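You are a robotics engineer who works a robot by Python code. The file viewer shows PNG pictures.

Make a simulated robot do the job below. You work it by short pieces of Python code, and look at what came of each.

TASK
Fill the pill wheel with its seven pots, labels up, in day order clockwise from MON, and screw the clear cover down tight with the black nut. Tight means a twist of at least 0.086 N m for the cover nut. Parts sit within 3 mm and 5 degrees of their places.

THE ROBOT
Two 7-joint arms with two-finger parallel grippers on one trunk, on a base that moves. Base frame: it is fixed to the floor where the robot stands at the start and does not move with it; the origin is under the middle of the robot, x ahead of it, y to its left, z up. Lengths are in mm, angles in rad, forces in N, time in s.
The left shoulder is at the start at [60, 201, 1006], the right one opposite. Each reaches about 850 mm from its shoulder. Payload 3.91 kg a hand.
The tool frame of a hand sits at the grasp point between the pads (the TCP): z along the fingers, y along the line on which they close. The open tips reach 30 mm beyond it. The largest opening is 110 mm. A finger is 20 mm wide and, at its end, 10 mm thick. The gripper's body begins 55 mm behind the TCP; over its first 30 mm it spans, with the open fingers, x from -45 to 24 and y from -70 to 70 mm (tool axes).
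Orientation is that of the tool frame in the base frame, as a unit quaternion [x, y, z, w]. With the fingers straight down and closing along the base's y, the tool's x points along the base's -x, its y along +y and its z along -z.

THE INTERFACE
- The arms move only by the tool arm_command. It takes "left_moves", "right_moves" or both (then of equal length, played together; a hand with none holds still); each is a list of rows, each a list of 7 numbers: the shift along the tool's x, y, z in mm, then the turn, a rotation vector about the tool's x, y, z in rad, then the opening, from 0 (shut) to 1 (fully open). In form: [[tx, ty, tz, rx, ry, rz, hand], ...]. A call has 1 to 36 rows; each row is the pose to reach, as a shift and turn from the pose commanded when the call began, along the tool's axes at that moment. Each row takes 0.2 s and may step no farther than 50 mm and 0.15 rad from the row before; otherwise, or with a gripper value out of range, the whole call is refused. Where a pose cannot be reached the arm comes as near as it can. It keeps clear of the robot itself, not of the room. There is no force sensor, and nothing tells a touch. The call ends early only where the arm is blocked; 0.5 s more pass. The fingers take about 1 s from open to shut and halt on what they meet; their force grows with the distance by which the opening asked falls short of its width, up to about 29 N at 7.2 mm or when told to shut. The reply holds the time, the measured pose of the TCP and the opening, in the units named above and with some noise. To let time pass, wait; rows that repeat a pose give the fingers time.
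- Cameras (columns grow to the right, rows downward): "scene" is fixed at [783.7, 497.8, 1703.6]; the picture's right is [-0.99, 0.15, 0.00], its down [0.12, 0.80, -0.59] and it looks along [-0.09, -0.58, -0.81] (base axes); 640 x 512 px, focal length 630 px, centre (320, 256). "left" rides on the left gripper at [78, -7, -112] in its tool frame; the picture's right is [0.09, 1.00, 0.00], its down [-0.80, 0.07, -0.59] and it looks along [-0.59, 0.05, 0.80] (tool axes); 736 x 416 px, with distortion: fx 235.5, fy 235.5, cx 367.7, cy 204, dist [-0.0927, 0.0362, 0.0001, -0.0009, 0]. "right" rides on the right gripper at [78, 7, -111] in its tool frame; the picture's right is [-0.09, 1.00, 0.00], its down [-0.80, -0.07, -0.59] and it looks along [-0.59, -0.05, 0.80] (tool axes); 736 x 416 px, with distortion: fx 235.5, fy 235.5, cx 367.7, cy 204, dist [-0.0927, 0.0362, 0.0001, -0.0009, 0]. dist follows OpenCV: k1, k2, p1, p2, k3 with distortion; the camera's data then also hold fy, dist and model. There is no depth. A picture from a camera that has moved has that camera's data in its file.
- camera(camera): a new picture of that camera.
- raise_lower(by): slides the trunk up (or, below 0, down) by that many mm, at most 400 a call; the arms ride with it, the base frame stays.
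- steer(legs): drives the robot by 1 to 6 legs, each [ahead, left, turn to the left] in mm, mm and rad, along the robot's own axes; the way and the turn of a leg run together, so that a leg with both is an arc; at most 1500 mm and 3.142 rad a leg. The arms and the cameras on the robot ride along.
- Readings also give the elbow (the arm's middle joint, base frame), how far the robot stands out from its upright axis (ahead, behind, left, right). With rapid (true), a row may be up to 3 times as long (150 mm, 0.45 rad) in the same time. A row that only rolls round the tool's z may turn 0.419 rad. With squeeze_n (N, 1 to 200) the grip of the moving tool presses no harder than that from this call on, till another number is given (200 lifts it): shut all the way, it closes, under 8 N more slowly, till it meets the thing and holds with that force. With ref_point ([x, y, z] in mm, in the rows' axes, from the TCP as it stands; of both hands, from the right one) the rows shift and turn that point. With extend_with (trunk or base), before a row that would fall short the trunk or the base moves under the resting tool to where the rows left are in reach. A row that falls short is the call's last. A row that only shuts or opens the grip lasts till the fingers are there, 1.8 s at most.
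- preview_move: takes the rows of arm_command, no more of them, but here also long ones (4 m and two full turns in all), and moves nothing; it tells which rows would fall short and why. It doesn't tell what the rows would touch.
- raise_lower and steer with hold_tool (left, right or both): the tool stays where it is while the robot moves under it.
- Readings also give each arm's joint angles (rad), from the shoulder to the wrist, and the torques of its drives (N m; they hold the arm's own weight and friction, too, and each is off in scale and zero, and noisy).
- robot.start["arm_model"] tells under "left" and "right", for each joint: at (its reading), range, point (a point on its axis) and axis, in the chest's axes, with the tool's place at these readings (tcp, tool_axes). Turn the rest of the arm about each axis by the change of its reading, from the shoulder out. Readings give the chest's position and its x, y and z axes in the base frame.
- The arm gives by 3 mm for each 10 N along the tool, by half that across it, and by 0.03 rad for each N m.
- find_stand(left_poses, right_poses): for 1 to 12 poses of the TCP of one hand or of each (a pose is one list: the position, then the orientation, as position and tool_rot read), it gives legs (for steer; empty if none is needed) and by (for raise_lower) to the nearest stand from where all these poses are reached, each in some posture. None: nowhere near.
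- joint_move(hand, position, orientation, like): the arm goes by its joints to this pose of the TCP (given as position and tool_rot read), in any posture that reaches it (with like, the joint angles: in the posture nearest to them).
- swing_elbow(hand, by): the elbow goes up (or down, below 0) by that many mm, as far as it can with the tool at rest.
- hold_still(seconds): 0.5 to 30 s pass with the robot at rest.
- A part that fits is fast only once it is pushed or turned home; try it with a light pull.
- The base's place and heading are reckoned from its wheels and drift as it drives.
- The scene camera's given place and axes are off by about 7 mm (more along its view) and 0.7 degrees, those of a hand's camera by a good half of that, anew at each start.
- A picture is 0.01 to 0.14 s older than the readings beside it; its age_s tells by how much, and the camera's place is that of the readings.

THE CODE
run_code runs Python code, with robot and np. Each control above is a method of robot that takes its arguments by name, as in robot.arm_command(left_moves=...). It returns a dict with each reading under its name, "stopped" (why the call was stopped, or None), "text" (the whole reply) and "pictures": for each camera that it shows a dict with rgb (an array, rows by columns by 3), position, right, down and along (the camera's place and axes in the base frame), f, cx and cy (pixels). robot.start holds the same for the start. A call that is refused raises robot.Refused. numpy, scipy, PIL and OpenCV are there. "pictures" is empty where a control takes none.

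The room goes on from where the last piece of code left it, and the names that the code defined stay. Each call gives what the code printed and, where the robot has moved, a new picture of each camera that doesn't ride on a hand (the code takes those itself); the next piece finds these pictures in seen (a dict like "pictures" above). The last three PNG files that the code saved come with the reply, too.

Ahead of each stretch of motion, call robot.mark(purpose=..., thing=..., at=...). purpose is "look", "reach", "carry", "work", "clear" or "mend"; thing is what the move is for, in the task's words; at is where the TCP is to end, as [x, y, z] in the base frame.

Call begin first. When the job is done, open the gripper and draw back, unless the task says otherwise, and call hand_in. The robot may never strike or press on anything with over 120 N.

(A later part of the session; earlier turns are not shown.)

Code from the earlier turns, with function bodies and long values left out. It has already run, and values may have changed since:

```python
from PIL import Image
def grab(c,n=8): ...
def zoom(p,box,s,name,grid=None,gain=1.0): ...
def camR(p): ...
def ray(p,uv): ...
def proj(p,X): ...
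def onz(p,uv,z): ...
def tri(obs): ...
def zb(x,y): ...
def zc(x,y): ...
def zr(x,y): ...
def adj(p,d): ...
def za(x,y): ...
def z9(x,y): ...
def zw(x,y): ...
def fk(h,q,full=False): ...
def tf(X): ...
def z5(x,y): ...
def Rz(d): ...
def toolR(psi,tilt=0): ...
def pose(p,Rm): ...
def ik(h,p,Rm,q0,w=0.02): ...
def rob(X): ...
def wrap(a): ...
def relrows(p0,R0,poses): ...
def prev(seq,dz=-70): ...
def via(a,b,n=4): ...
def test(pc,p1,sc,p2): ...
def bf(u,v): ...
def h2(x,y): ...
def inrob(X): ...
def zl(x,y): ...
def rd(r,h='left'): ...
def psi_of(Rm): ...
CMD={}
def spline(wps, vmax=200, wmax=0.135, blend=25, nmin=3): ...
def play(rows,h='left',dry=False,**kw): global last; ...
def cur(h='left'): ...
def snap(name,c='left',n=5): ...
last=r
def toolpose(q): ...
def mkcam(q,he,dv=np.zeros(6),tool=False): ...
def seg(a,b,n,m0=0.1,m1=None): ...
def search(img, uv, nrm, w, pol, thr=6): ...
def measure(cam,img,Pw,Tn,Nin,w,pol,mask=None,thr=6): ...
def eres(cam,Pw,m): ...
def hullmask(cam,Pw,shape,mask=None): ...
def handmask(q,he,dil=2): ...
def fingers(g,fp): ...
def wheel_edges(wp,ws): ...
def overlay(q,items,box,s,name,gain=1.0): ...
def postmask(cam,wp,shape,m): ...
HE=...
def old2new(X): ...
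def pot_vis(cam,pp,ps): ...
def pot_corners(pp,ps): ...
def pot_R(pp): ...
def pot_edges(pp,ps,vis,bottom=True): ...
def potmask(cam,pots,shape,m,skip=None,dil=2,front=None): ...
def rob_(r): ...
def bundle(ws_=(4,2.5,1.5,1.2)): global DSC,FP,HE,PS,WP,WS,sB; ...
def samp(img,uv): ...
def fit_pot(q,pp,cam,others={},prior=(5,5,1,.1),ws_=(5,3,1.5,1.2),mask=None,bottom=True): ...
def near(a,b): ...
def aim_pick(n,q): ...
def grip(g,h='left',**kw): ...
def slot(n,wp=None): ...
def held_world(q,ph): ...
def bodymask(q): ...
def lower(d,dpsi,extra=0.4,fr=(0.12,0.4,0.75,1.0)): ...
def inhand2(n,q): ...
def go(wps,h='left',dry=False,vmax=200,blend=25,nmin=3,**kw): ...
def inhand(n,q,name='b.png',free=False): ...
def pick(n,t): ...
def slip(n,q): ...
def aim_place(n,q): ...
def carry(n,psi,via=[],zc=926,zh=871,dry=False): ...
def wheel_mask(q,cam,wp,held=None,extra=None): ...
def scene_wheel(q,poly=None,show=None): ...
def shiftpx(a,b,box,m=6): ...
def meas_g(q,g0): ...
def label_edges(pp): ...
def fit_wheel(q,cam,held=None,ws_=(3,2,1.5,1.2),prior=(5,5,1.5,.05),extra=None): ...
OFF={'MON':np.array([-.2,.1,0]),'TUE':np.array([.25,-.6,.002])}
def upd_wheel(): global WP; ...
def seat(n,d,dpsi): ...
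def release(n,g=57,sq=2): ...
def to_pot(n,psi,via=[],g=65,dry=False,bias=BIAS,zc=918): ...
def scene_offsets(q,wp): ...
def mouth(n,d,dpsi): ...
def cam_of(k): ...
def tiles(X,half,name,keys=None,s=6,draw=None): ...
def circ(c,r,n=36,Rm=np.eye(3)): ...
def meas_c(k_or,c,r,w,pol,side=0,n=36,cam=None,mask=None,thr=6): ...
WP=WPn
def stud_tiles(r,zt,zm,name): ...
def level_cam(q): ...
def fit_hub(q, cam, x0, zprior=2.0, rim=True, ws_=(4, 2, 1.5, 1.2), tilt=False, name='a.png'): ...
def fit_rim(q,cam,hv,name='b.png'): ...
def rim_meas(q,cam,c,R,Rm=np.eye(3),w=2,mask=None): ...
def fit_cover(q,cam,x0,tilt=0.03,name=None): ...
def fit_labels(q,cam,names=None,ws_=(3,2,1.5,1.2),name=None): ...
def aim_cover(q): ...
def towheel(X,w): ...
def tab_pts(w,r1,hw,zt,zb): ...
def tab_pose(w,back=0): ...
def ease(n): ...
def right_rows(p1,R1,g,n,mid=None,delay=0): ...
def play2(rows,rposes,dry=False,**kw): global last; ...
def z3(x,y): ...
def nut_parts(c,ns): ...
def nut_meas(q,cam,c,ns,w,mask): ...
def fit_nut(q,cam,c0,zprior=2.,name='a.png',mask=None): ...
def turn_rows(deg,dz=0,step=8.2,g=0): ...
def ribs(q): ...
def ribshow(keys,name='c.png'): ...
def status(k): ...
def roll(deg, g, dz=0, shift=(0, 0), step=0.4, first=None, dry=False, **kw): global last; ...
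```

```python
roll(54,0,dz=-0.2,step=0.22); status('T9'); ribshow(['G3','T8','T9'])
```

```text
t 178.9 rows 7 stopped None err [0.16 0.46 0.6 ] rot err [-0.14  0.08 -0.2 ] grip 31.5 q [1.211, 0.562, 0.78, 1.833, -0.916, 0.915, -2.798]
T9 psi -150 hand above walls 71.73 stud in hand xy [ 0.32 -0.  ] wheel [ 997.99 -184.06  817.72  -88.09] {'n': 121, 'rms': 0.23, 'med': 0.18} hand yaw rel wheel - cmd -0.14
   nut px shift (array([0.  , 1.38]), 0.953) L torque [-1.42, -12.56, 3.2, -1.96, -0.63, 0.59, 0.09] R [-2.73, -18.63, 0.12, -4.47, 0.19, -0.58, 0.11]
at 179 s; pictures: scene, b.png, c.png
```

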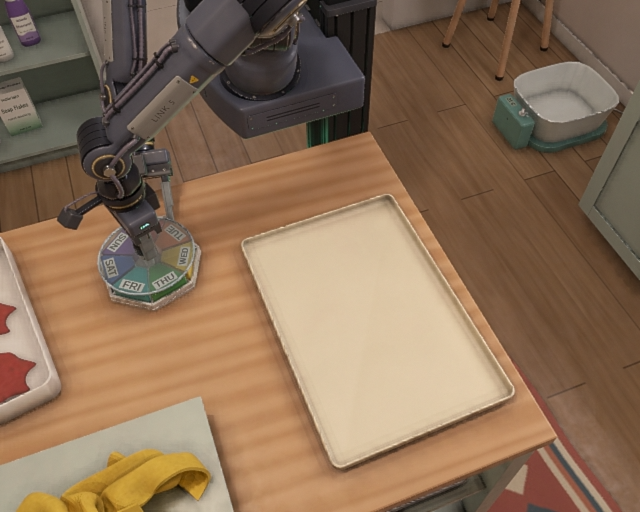

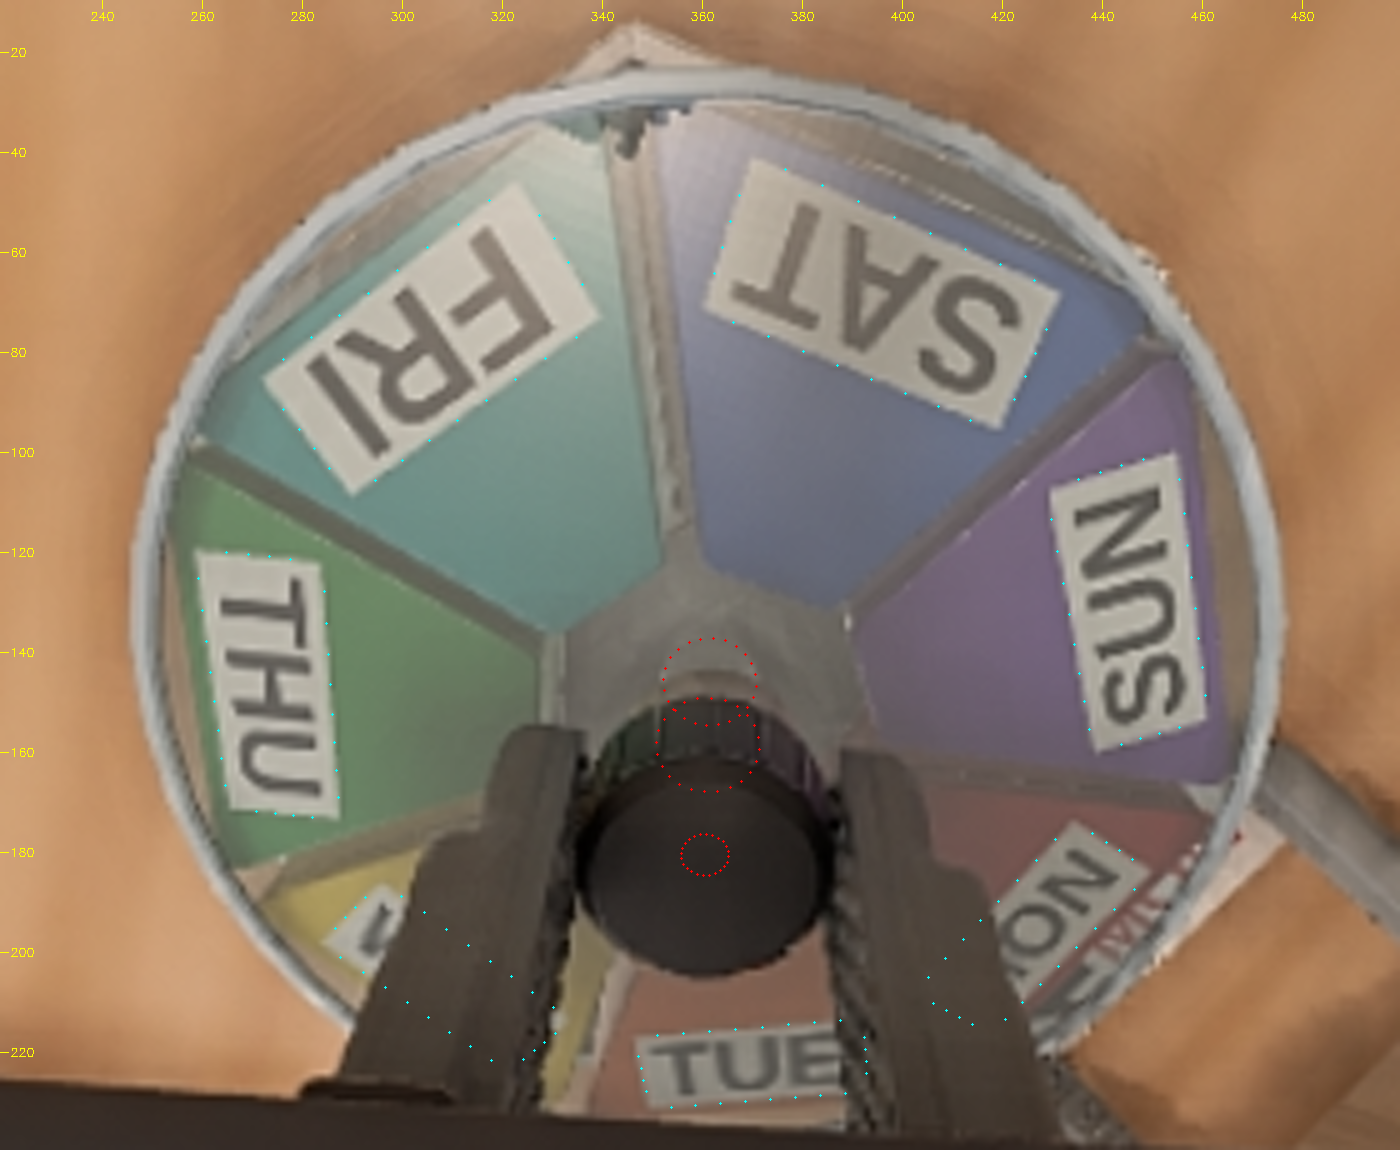

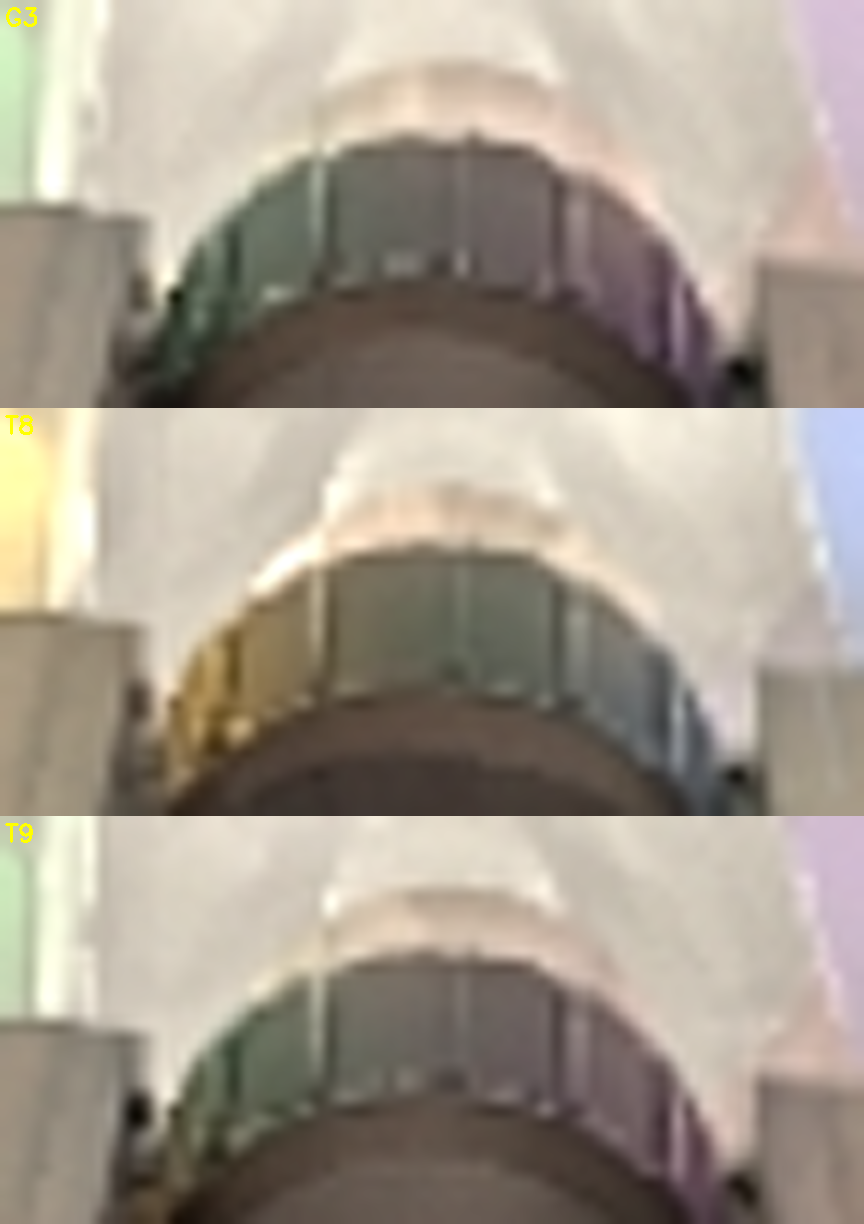

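```python
def tq(n=12):
    L=[];Rr=[]
    for i in range(n):
        r=robot.camera(camera='left')
        if 'left_joint torques' not in r: print(r.keys()); return
        L.append(r['left_joint torques']); Rr.append(r['right_joint torques'])
    L=np.array(L);Rr=np.array(Rr); print('t',r['time'],'L',L.mean(0).round(3),'sd7 %.3f'%L[:,6].std(),'R',Rr.mean(0).round(3)); return L
L=tq(8); print(L[:,6] if L is not None else None)
```

```text
dict_keys(['stopped', 'text', 'taken', 'pictures'])
None
at 179 s; pictures: none, as the robot has not moved
```

```python
roll(-360,46,first=46); grip(0,squeeze_n=9); status('G4')
roll(62,0,dz=-0.25,step=0.22); status('T10'); ribshow(['T9','G4','T10'])
```

```text
t 183.5 rows 18 stopped None err [ 1.46 -0.14 -0.1 ] rot err [ 0.02  0.36 -0.09] grip 45.4 q [0.183, 0.504, -0.569, 1.833, -0.021, 0.654, 2.794]
t 185.3 rows 1 stopped None pos [1000.  -184.8  888.8] err [ 0.96 -0.14  0.2 ] rot err deg [ 0.03 -0.11 -0.2 ] grip 31.4 q [0.188, 0.501, -0.567, 1.836, -0.017, 0.649, 2.787] chest z 1076.3
G4 psi 210 hand above walls 71.34 stud in hand xy [ 0.24 -0.01] wheel [ 999.65 -184.46  817.89  -88.1 ] {'n': 122, 'rms': 0.25, 'med': 0.19} hand yaw rel wheel - cmd -0.10
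   nut px shift (array([0.  , 1.62]), 0.947) L torque [-1.94, -10.57, 0.16, -2.2, -0.09, -0.09, 0.07] R [-3.37, -18.56, -0.24, -4.94, 0.38, -0.84, 0.07]
t 187.0 rows 7 stopped None err [-0.44  0.86  1.05] rot err [ 0.2   0.3  -0.05] grip 31.5 q [0.365, 0.461, -0.33, 1.836, -0.225, 0.663, 1.88]
T10 psi 148 hand above walls 71.16 stud in hand xy [-0.8  -0.04] wheel [ 998.81 -184.06  817.28  -89.05] {'n': 125, 'rms': 0.27, 'med': 0.18} hand yaw rel wheel - cmd 0.95
   nut px shift (array([-0.75,  0.12]), 0.919) L torque [-3.75, -10.11, 2.4, -2.02, 0.28, 0.36, -0.06] R [-3.27, -18.87, 0.09, -5.32, 0.12, -0.78, 0.04]
at 187 s; pictures: scene, b.png, c.png
```

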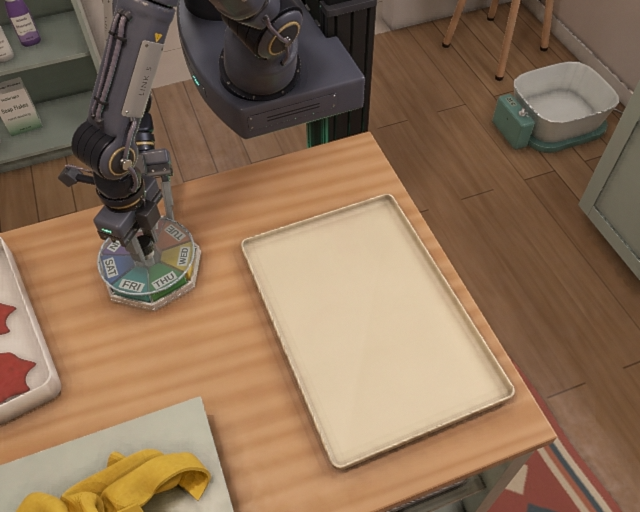

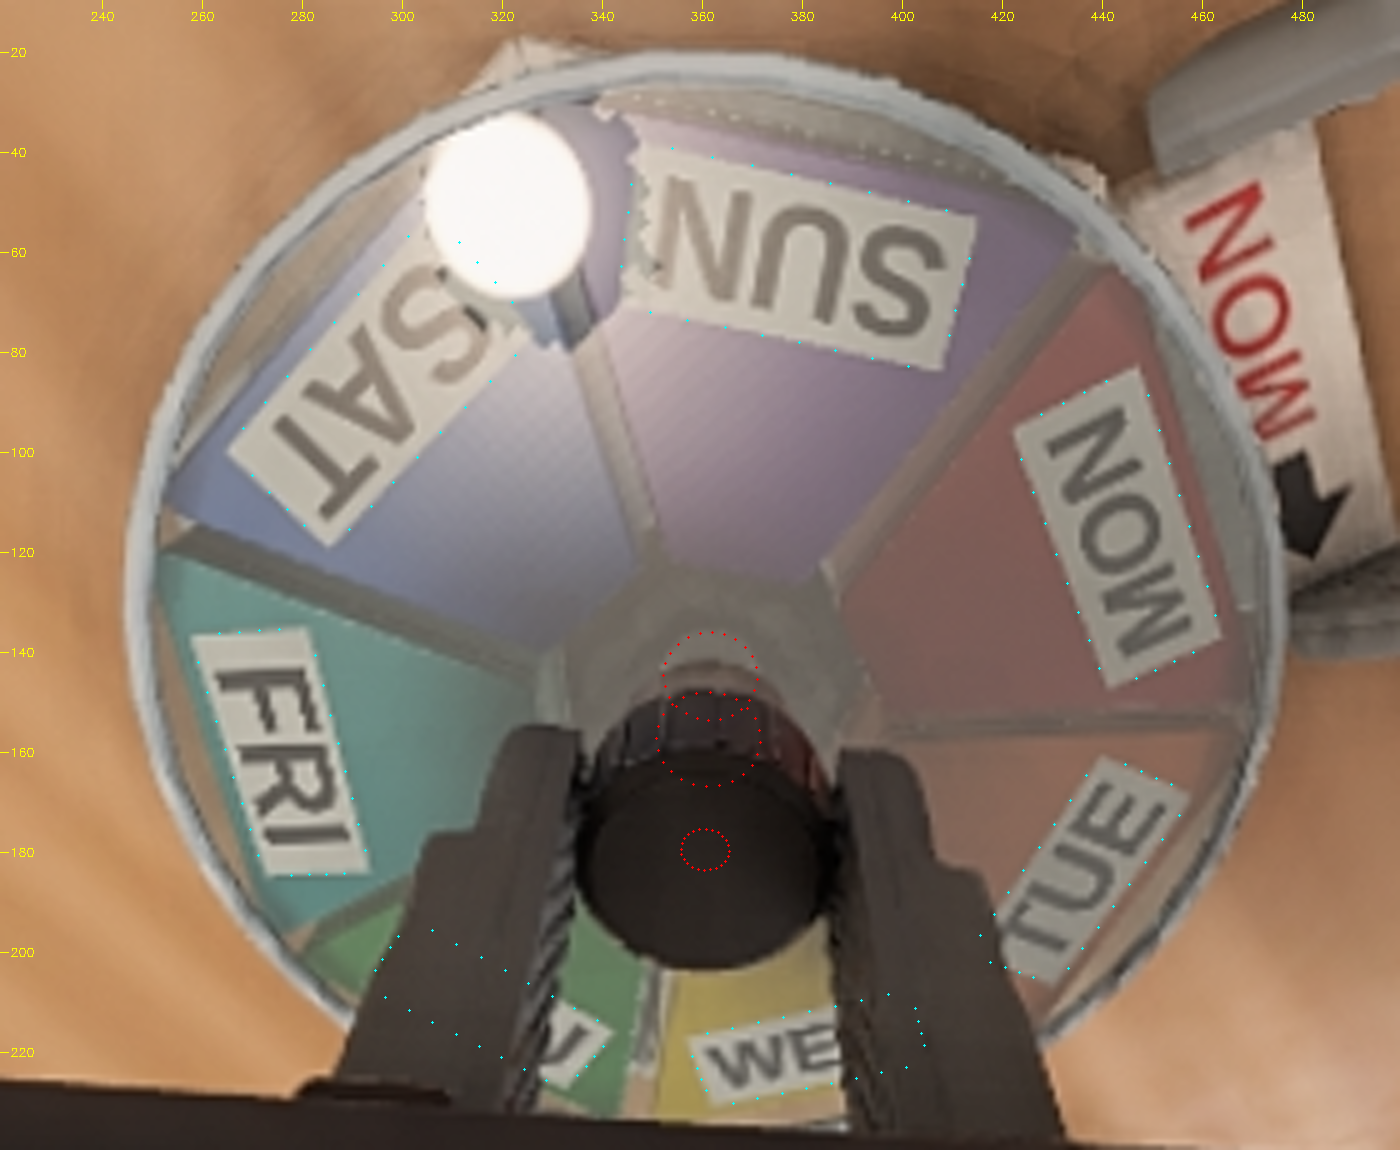

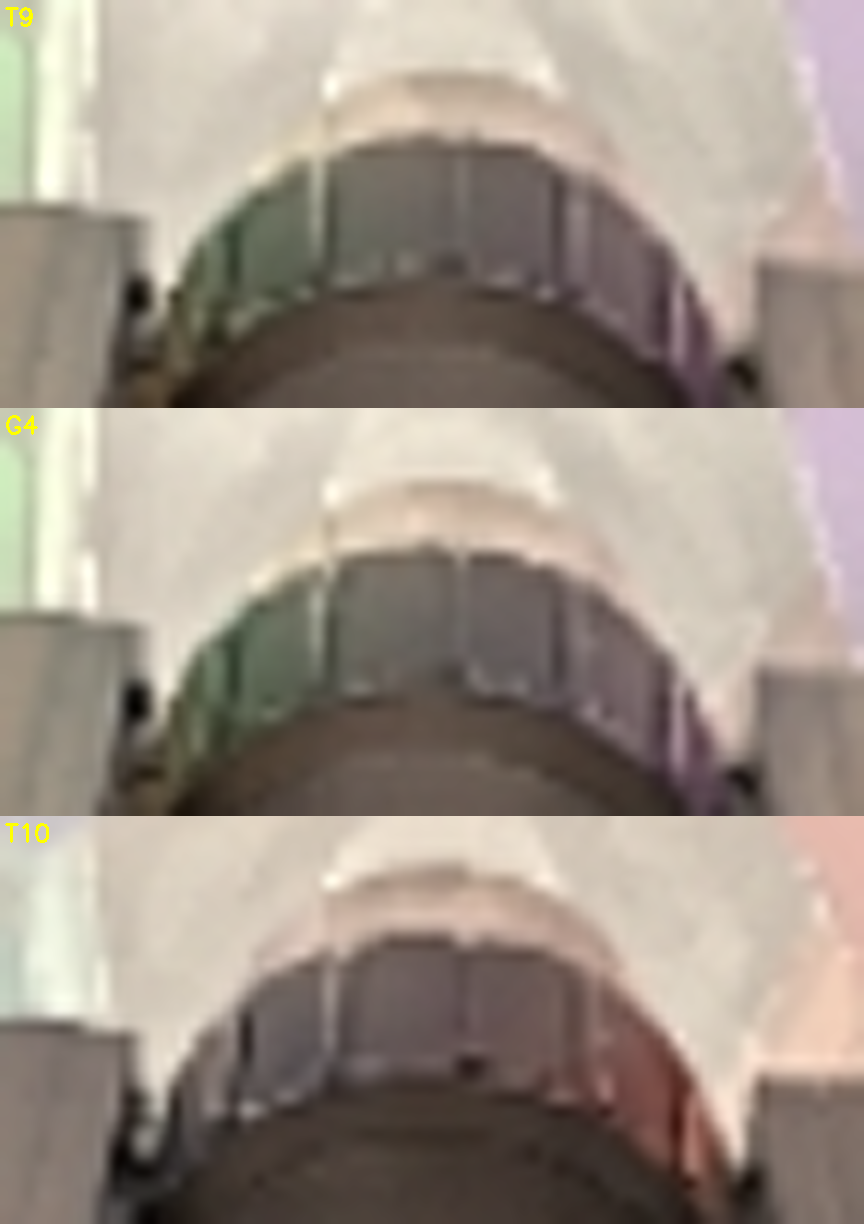

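```python
roll(11,0,dz=0,step=0.07); status('T11'); ribshow(['G4','T10','T11'])
```

```text
t 188.4 rows 4 stopped None err [-0.04  0.76  0.95] rot err [ 0.27  0.38 -0.07] grip 31.1 q [0.394, 0.459, -0.29, 1.834, -0.26, 0.667, 1.717]
T11 psi 137 hand above walls 71.02 stud in hand xy [-0.79 -0.01] wheel [ 998.22 -183.99  817.76  -88.25] {'n': 124, 'rms': 0.27, 'med': 0.16} hand yaw rel wheel - cmd 0.22
   nut px shift (array([-0.88,  0.25]), 0.918) L torque [-3.56, -10.42, 2.14, -1.7, 0.41, 0.42, 0.0] R [-3.8, -18.7, -0.39, -5.4, 0.68, -1.05, -0.03]
at 188 s; pictures: scene, b.png, c.png
```

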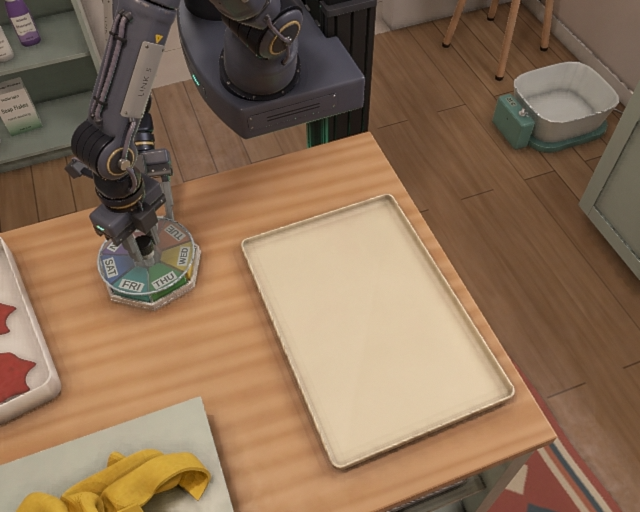

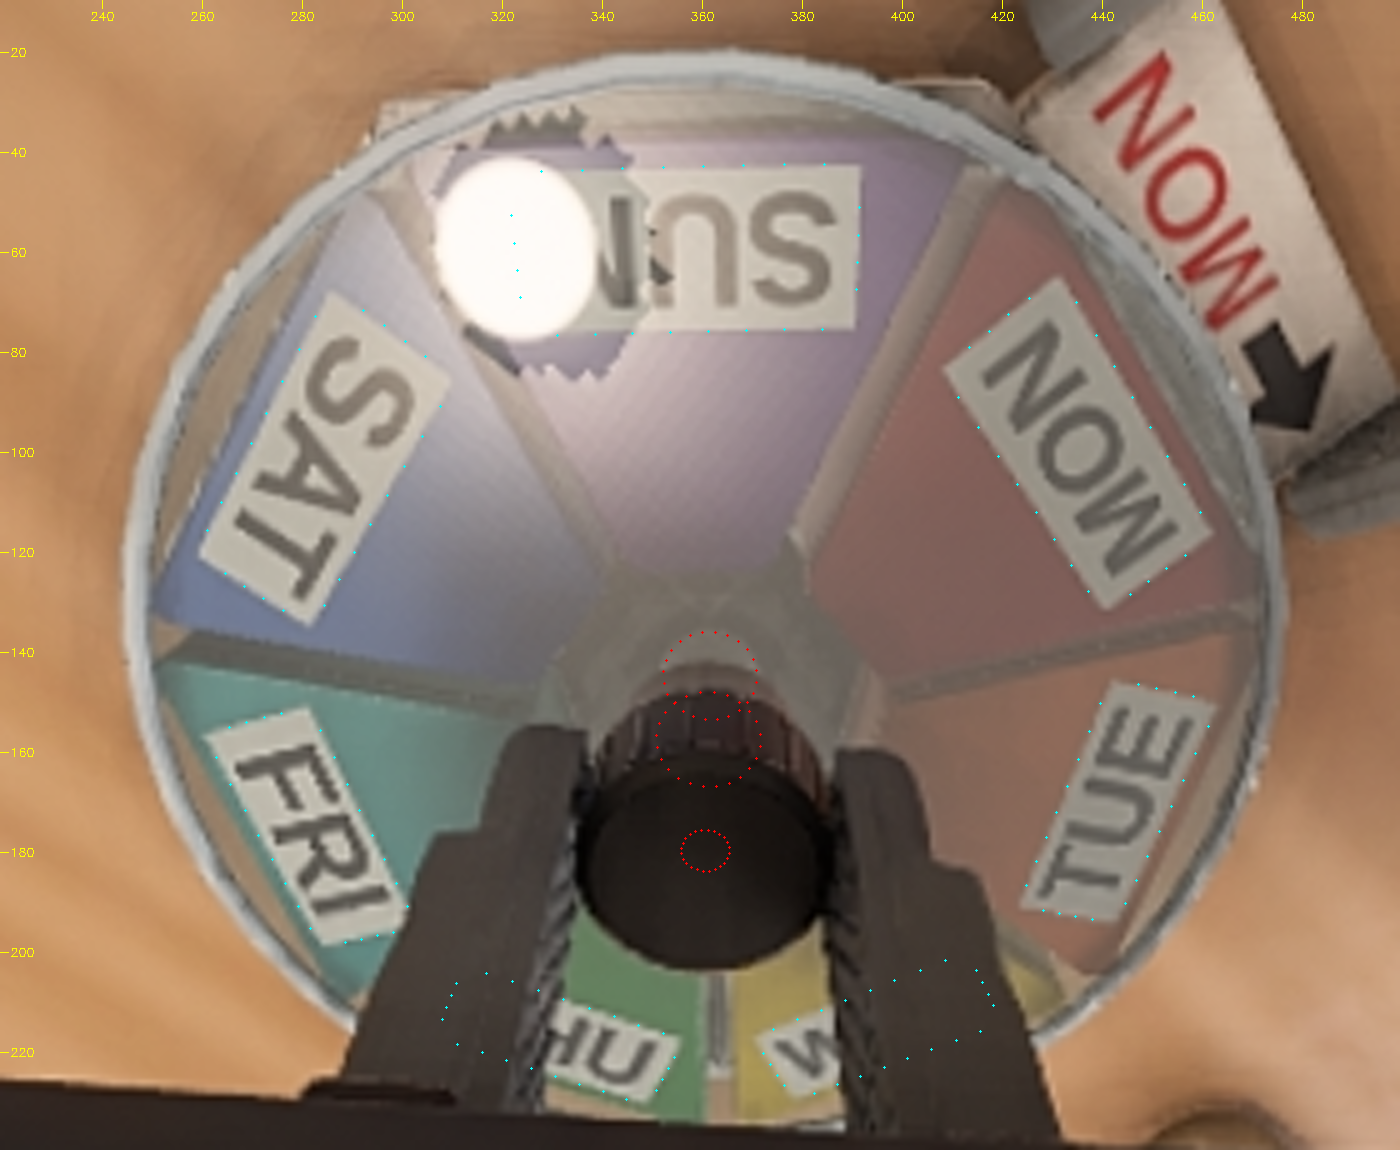

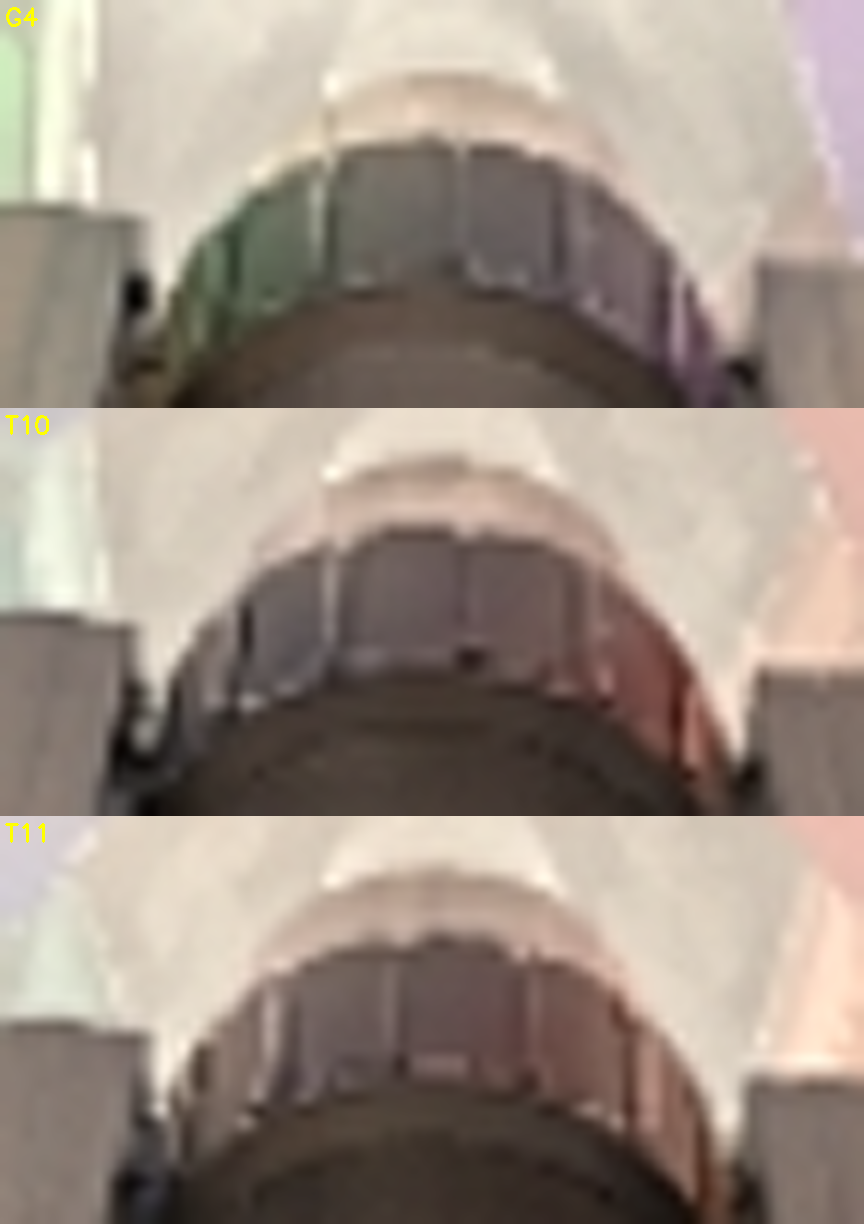

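```python
roll(13,0,dz=0,step=0.07,first=0,squeeze_n=19); status('T12'); ribshow(['T10','T11','T12'])
```

```text
t 189.9 rows 6 stopped None err [ 0.46 -0.14  0.95] rot err [0.31 0.09 0.72] grip 31.1 q [0.435, 0.452, -0.241, 1.836, -0.29, 0.667, 1.525]
T12 psi 124 hand above walls 70.99 stud in hand xy [-0.49  0.07] wheel [ 999.35 -184.02  818.17  -88.9 ] {'n': 117, 'rms': 0.31, 'med': 0.21} hand yaw rel wheel - cmd 1.55
   nut px shift (array([-0.88,  0.88]), 0.922) L torque [-2.73, -10.71, 1.89, -1.08, -0.29, 0.67, -0.31] R [-3.28, -19.18, -0.37, -5.51, 0.41, -1.09, -0.06]
at 190 s; pictures: scene, b.png, c.png
```

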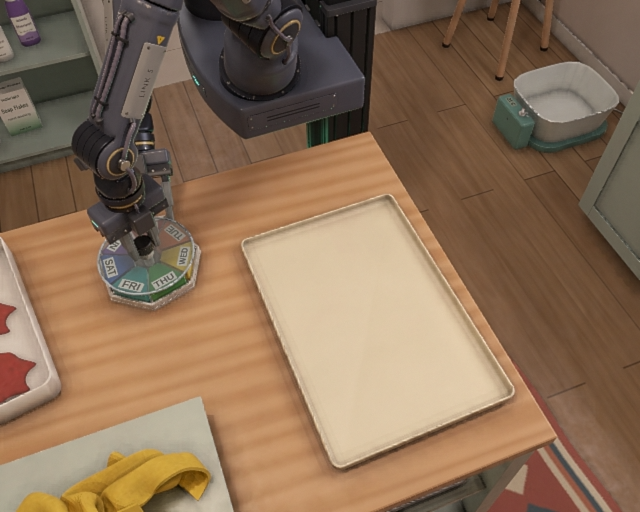

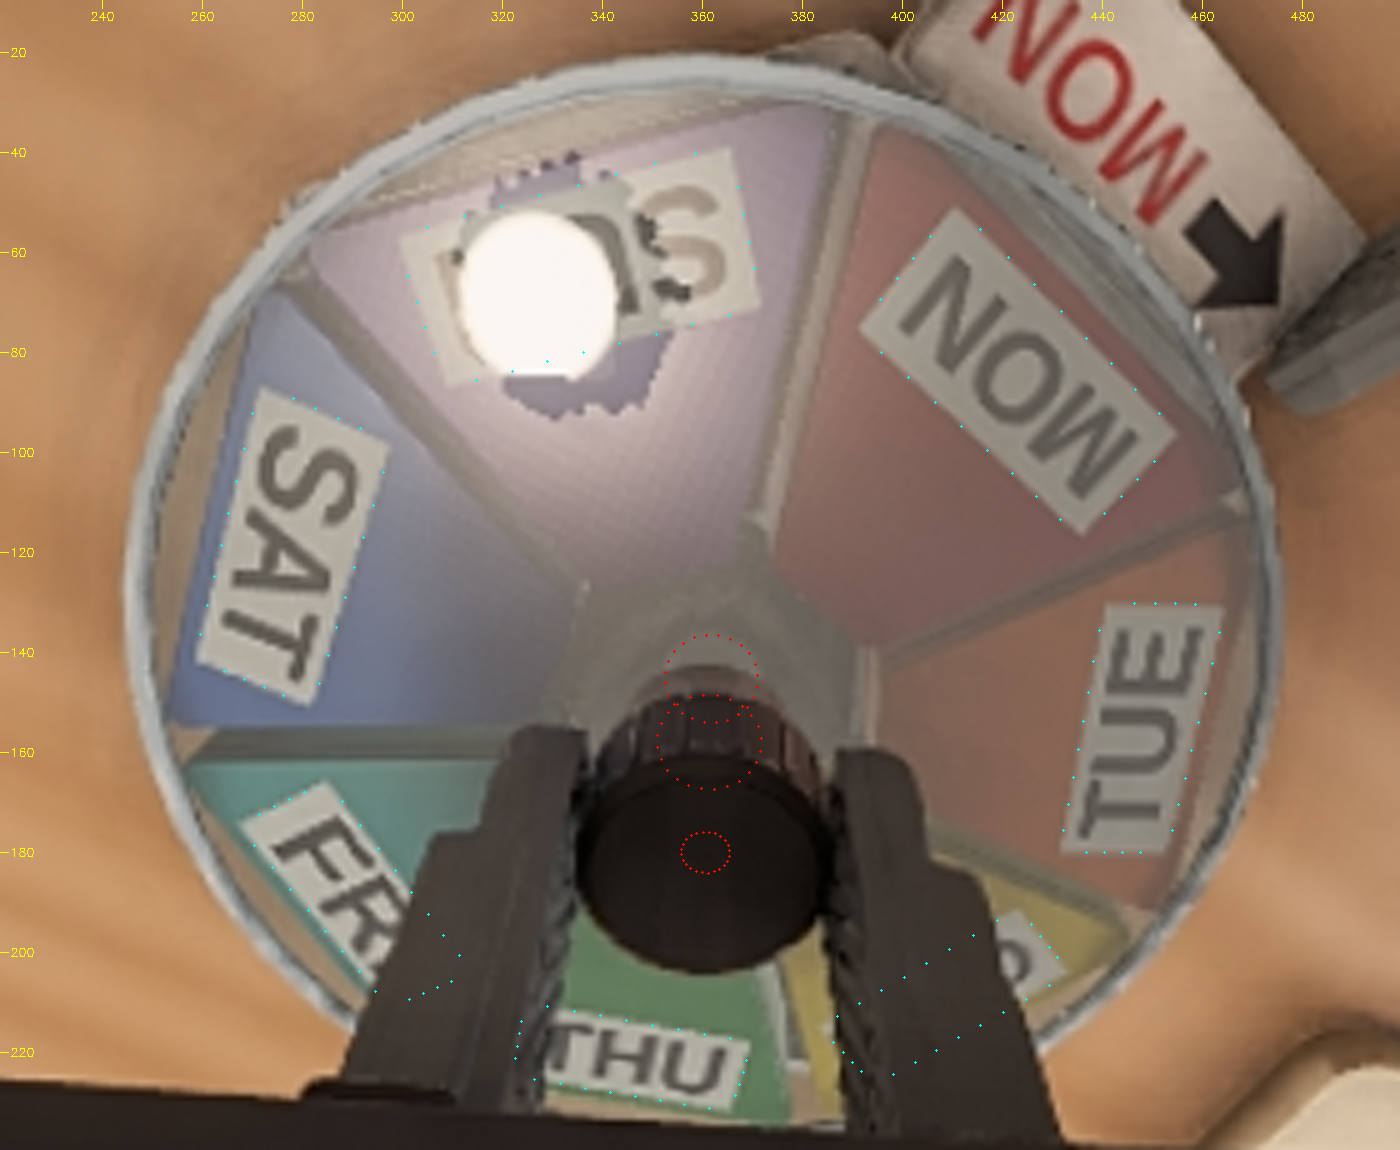

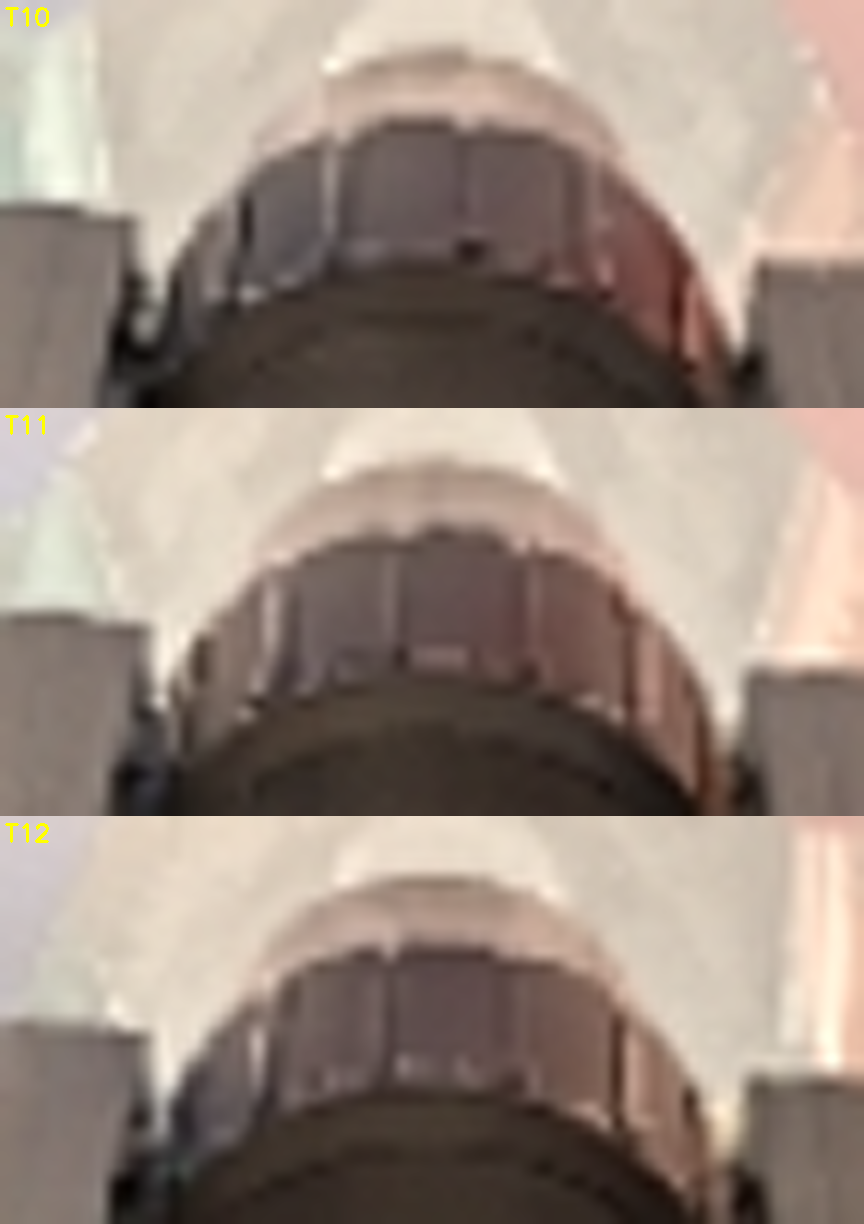

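```python
print(CMD['right'], WP, cur())
```

```text
{'p': array([1003.36, -300.72,  829.48]), 'R': array([[ 0.02, -1.  , -0.02],
       [-0.64, -0.03,  0.77],
       [-0.77, -0.  , -0.64]]), 'psi': 0, 'g': 0} [ 999.37 -184.    817.4    -1.54] [np.float64(999.0411280942353), np.float64(-184.66298636860284), np.float64(888.3499999999999), np.float64(124.0), 0]
at 190 s; pictures: none, as the robot has not moved
```

```python
c=cur(); end=[c[0],c[1]-5,1000,c[3],110]
p,R=tab_pose(WP,110)
rows=spline([[*c[:4],50],[c[0],c[1],930,c[3],60],end],vmax=110)
n=max(len(rows),11); rows=np.vstack([rows,np.repeat(rows[-1:],n-len(rows),0)]) if len(rows)<n else rows
if n>len(spline([[*c[:4],50],[c[0],c[1],930,c[3],60],end],vmax=110)):
    s=ease(n); rows=np.array([[c[0],c[1]-5*u*u,c[2]+(1000-c[2])*u,c[3],50+60*max(0,(u-.25)/.75)] for u in s])
rr=right_rows(p,R,88,n,delay=5)
rr=[(a,b,g if np.linalg.norm(a-CMD['right']['p'])<45 else 1.0) for a,b,g in rr]
print(rows.round(1)); print([ (a.round(1),round(g,2)) for a,b,g in rr]); print(play2(rows,rr,dry=True))
```

```text
[[ 999.  -184.7  892.1  124.    50. ]
 [ 999.  -184.7  901.9  124.    50. ]
 [ 999.  -184.9  914.   124.    50. ]
 [ 999.  -185.2  926.   124.    57. ]
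 [ 999.  -185.7  938.1  124.    65.7]
 [ 999.  -186.2  950.2  124.    74.3]
 [ 999.  -186.9  962.3  124.    83. ]
 [ 999.  -187.6  974.4  124.    91.7]
 [ 999.  -188.5  986.5  124.   100.3]
 [ 999.  -189.3  996.3  124.   107.3]
 [ 999.  -189.7 1000.   124.   110. ]]
[(array([1003.4, -300.7,  829.5]), 0.8), (array([1003.4, -300.7,  829.5]), 0.8), (array([1003.4, -300.7,  829.5]), 0.8), (array([1003.4, -300.7,  829.5]), 0.8), (array([1003.4, -300.7,  829.5]), 0.8), (array([1003.6, -306.9,  834.7]), 0.8), (array([1004.1, -323. ,  848.4]), 0.8), (array([1004.8, -342.9,  865.2]), 1.0), (array([1005.4, -362.9,  882.1]), 1.0), (array([1006. , -379. ,  895.8]), 1.0), (array([1006.2, -385.1,  901. ]), 1.0)]
every row is in reach
at 190 s; pictures: scene
```

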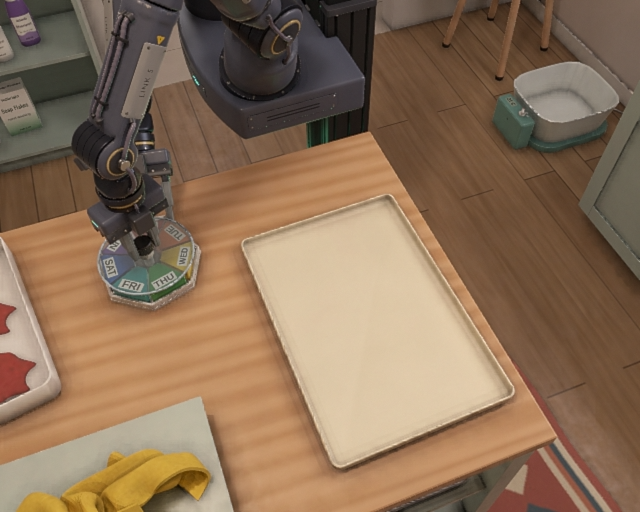

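```python
robot.mark(purpose='clear',thing='black nut and pill wheel',at=[float(rows[-1][0]),float(rows[-1][1]),float(rows[-1][2])])
r=grip(50)
if r['stopped'] is None and r['left_grip_width']>42:
    snap('REL')
    play2(rows,rr)
    q=snap('END'); wp,wi=fit_labels(q,mkcam(q,HE),name='b.png'); print(wp*[1,1,1,57.296],wi)
    zoom(grab('scene',8),(70,170,230,330),7,'a.png',None)
    ribshow(['T12','REL'])
```

```text
t 190.6 rows 1 stopped None pos [ 998.2 -186.   889.4] err [-0.84 -1.34  1.05] rot err deg [0.16 0.05 0.05] grip 50.0 q [0.436, 0.452, -0.239, 1.84, -0.291, 0.667, 1.517] chest z 1076.3
t 193.8 stopped None chest z 1076.4
left [ 997.8 -189.7 1000.3] err [-1.24 -0.04  0.3 ] rot err [0.01 0.26 0.05] grip 110.0 q [0.363, 0.216, -0.194, 1.766, -0.307, 0.998, 1.541] elbow [785.6, -345.5, 1374.0]
right [1007.2 -383.7  902.3] err [1.02 1.43 1.31] rot err [-0.32  0.08 -0.2 ] grip 109.8 q [-1.028, 1.084, -0.243, 1.864, -0.883, -0.487, 0.483] elbow [948.4, -670.1, 1312.9]
[ 999.07 -183.92  816.63  -88.15] {'n': 156, 'rms': 0.18, 'med': 0.12}
at 194 s; pictures: scene, b.png, a.png, c.png
```

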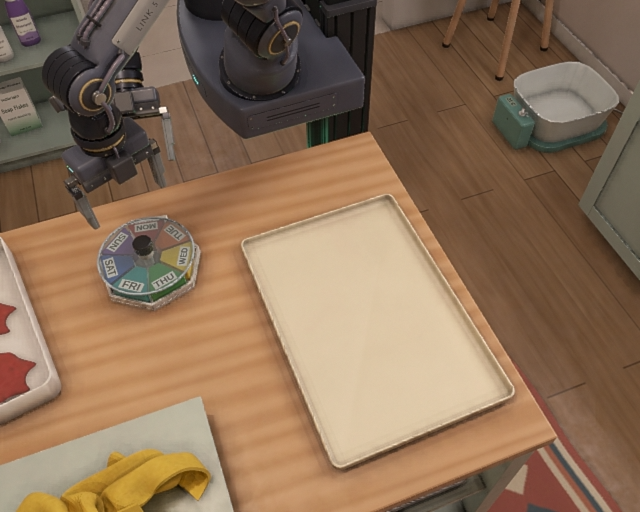

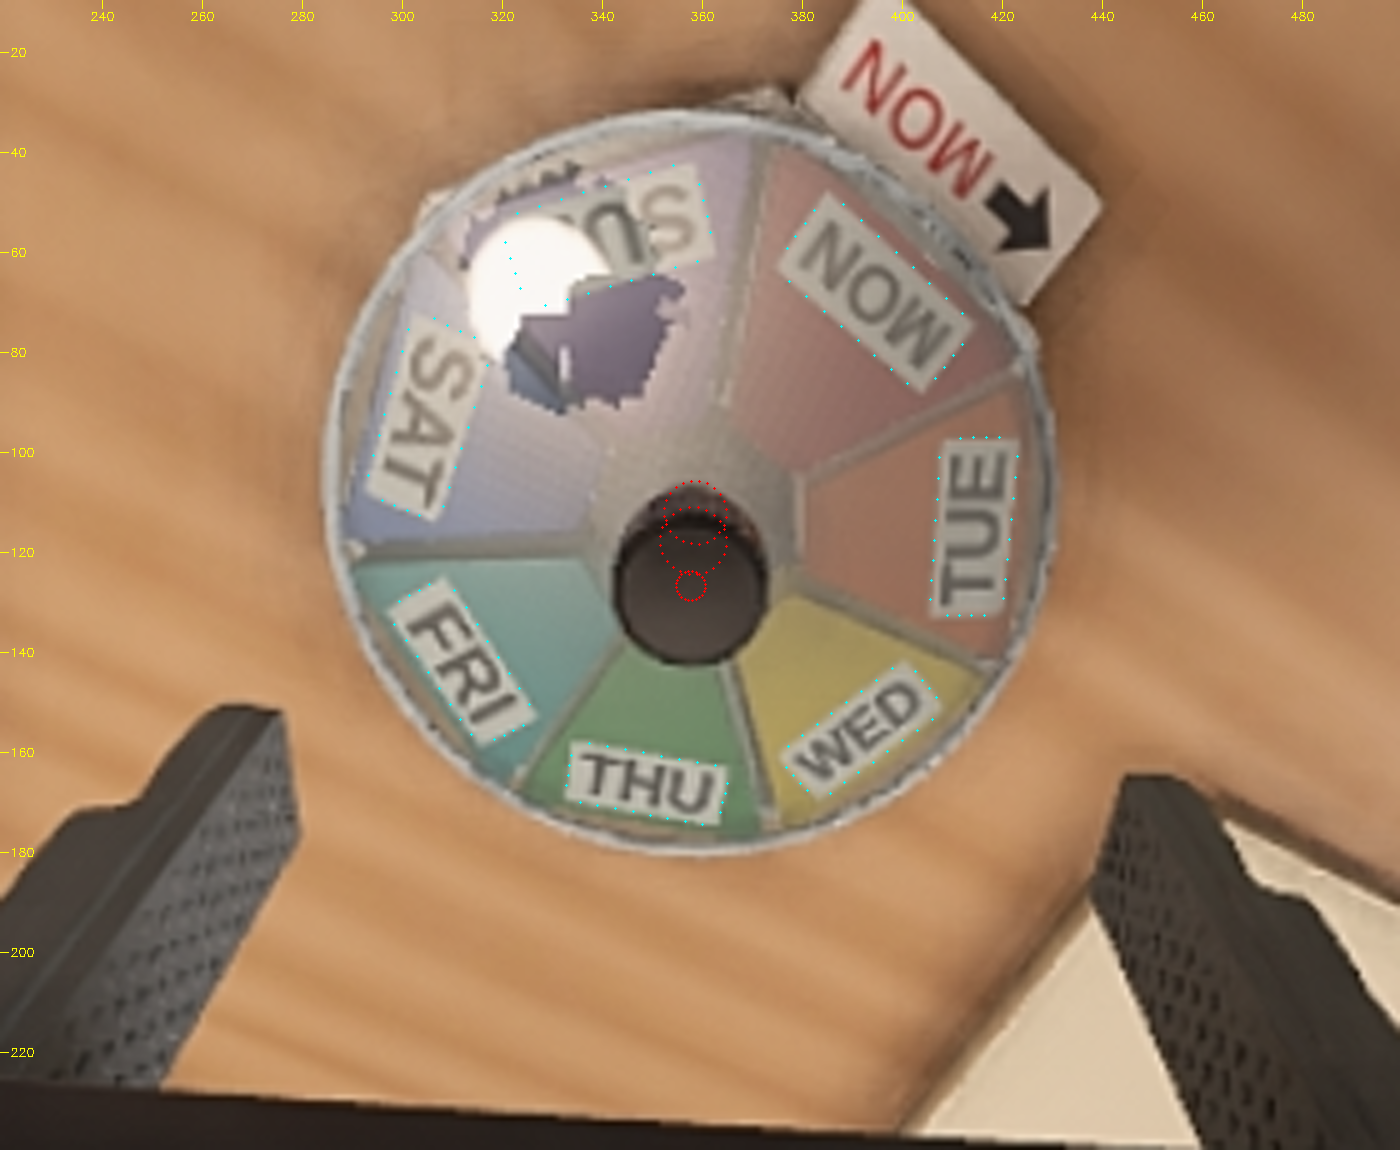

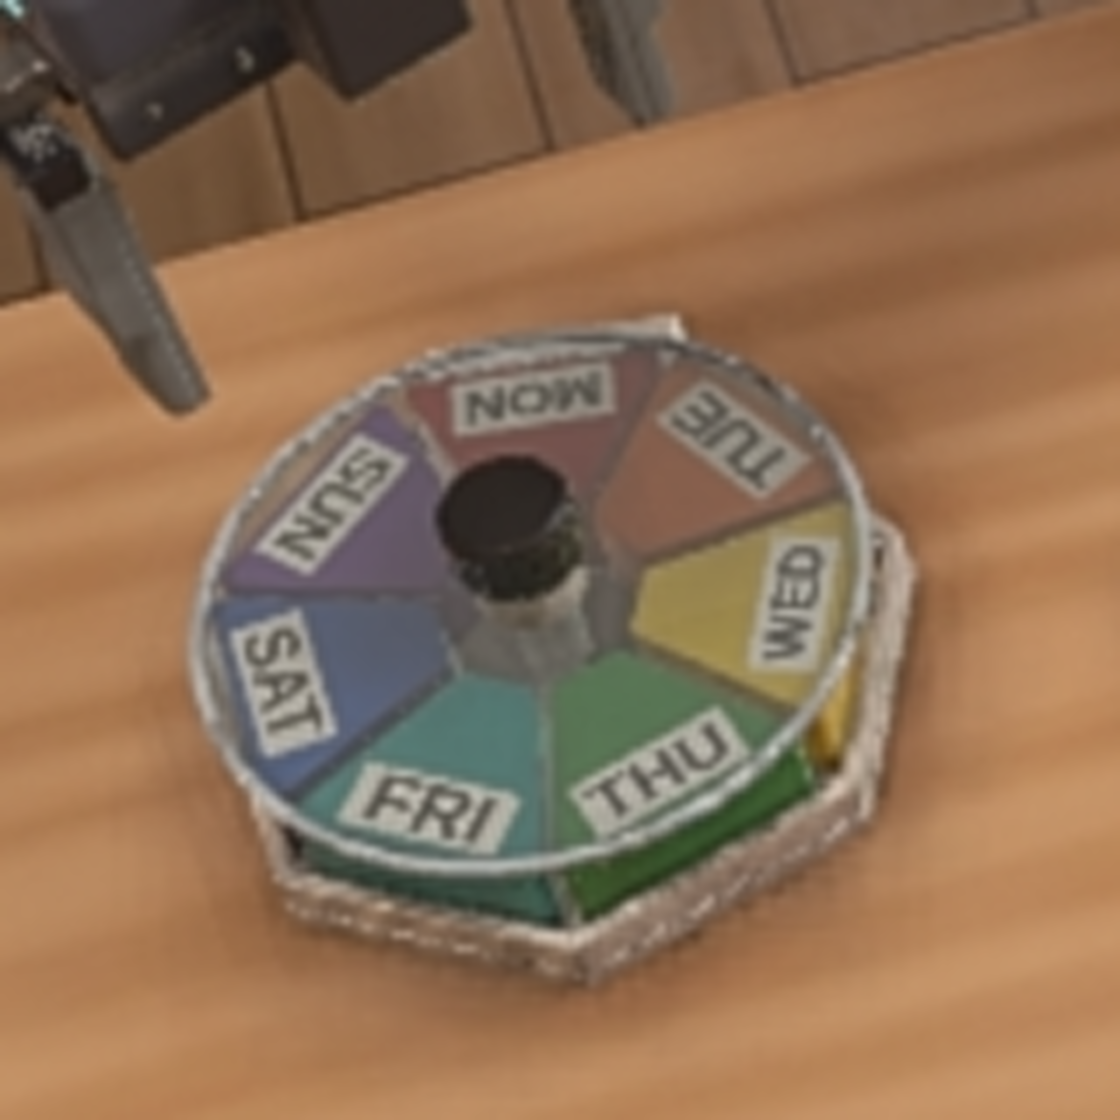

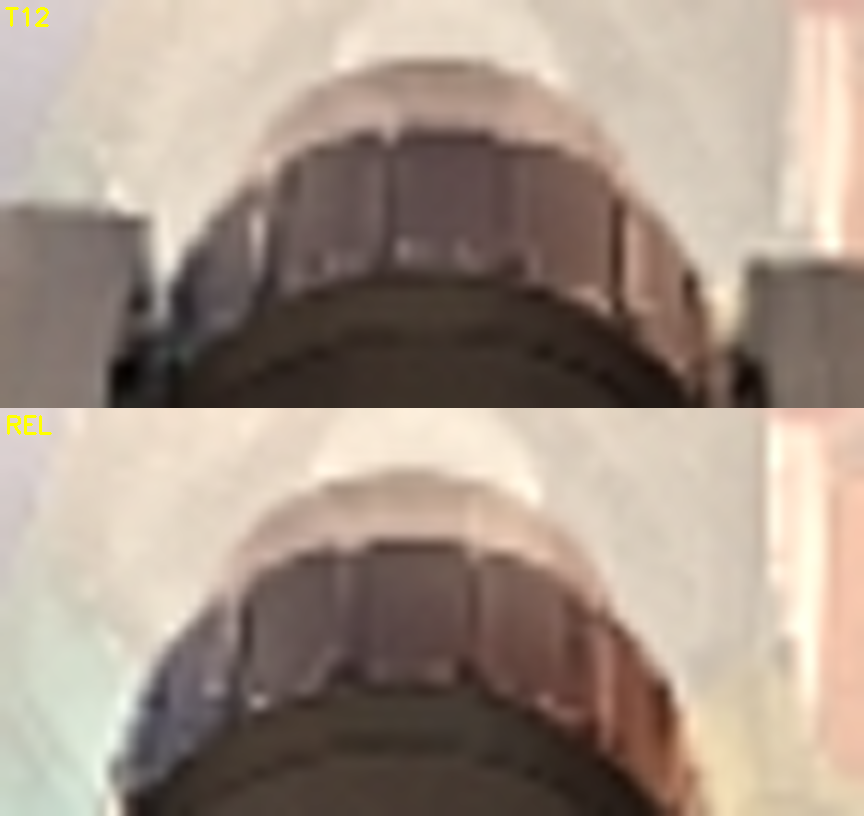

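```python
S=grab('scene',8)
try:
    print(np.round(scene_offsets(S,WP),2)); print(np.round(OFF,2))
except Exception as e: print('off',e)
Rr=grab('right',6)
Image.fromarray(np.clip(Rr['rgb'],0,255).astype(np.uint8)).resize((1472,832),Image.LANCZOS).save('b.png')
zoom(Rr,(290,10,440,130),9,'a.png',None)
s0=robot.start['pictures']['scene']['rgb']
Image.fromarray(np.hstack([s0,np.clip(S['rgb'],0,255).astype(np.uint8)])).save('c.png')
```

```text
off unsupported operand type(s) for *: 'dict' and 'float'
at 194 s; pictures: b.png, a.png, c.png
```

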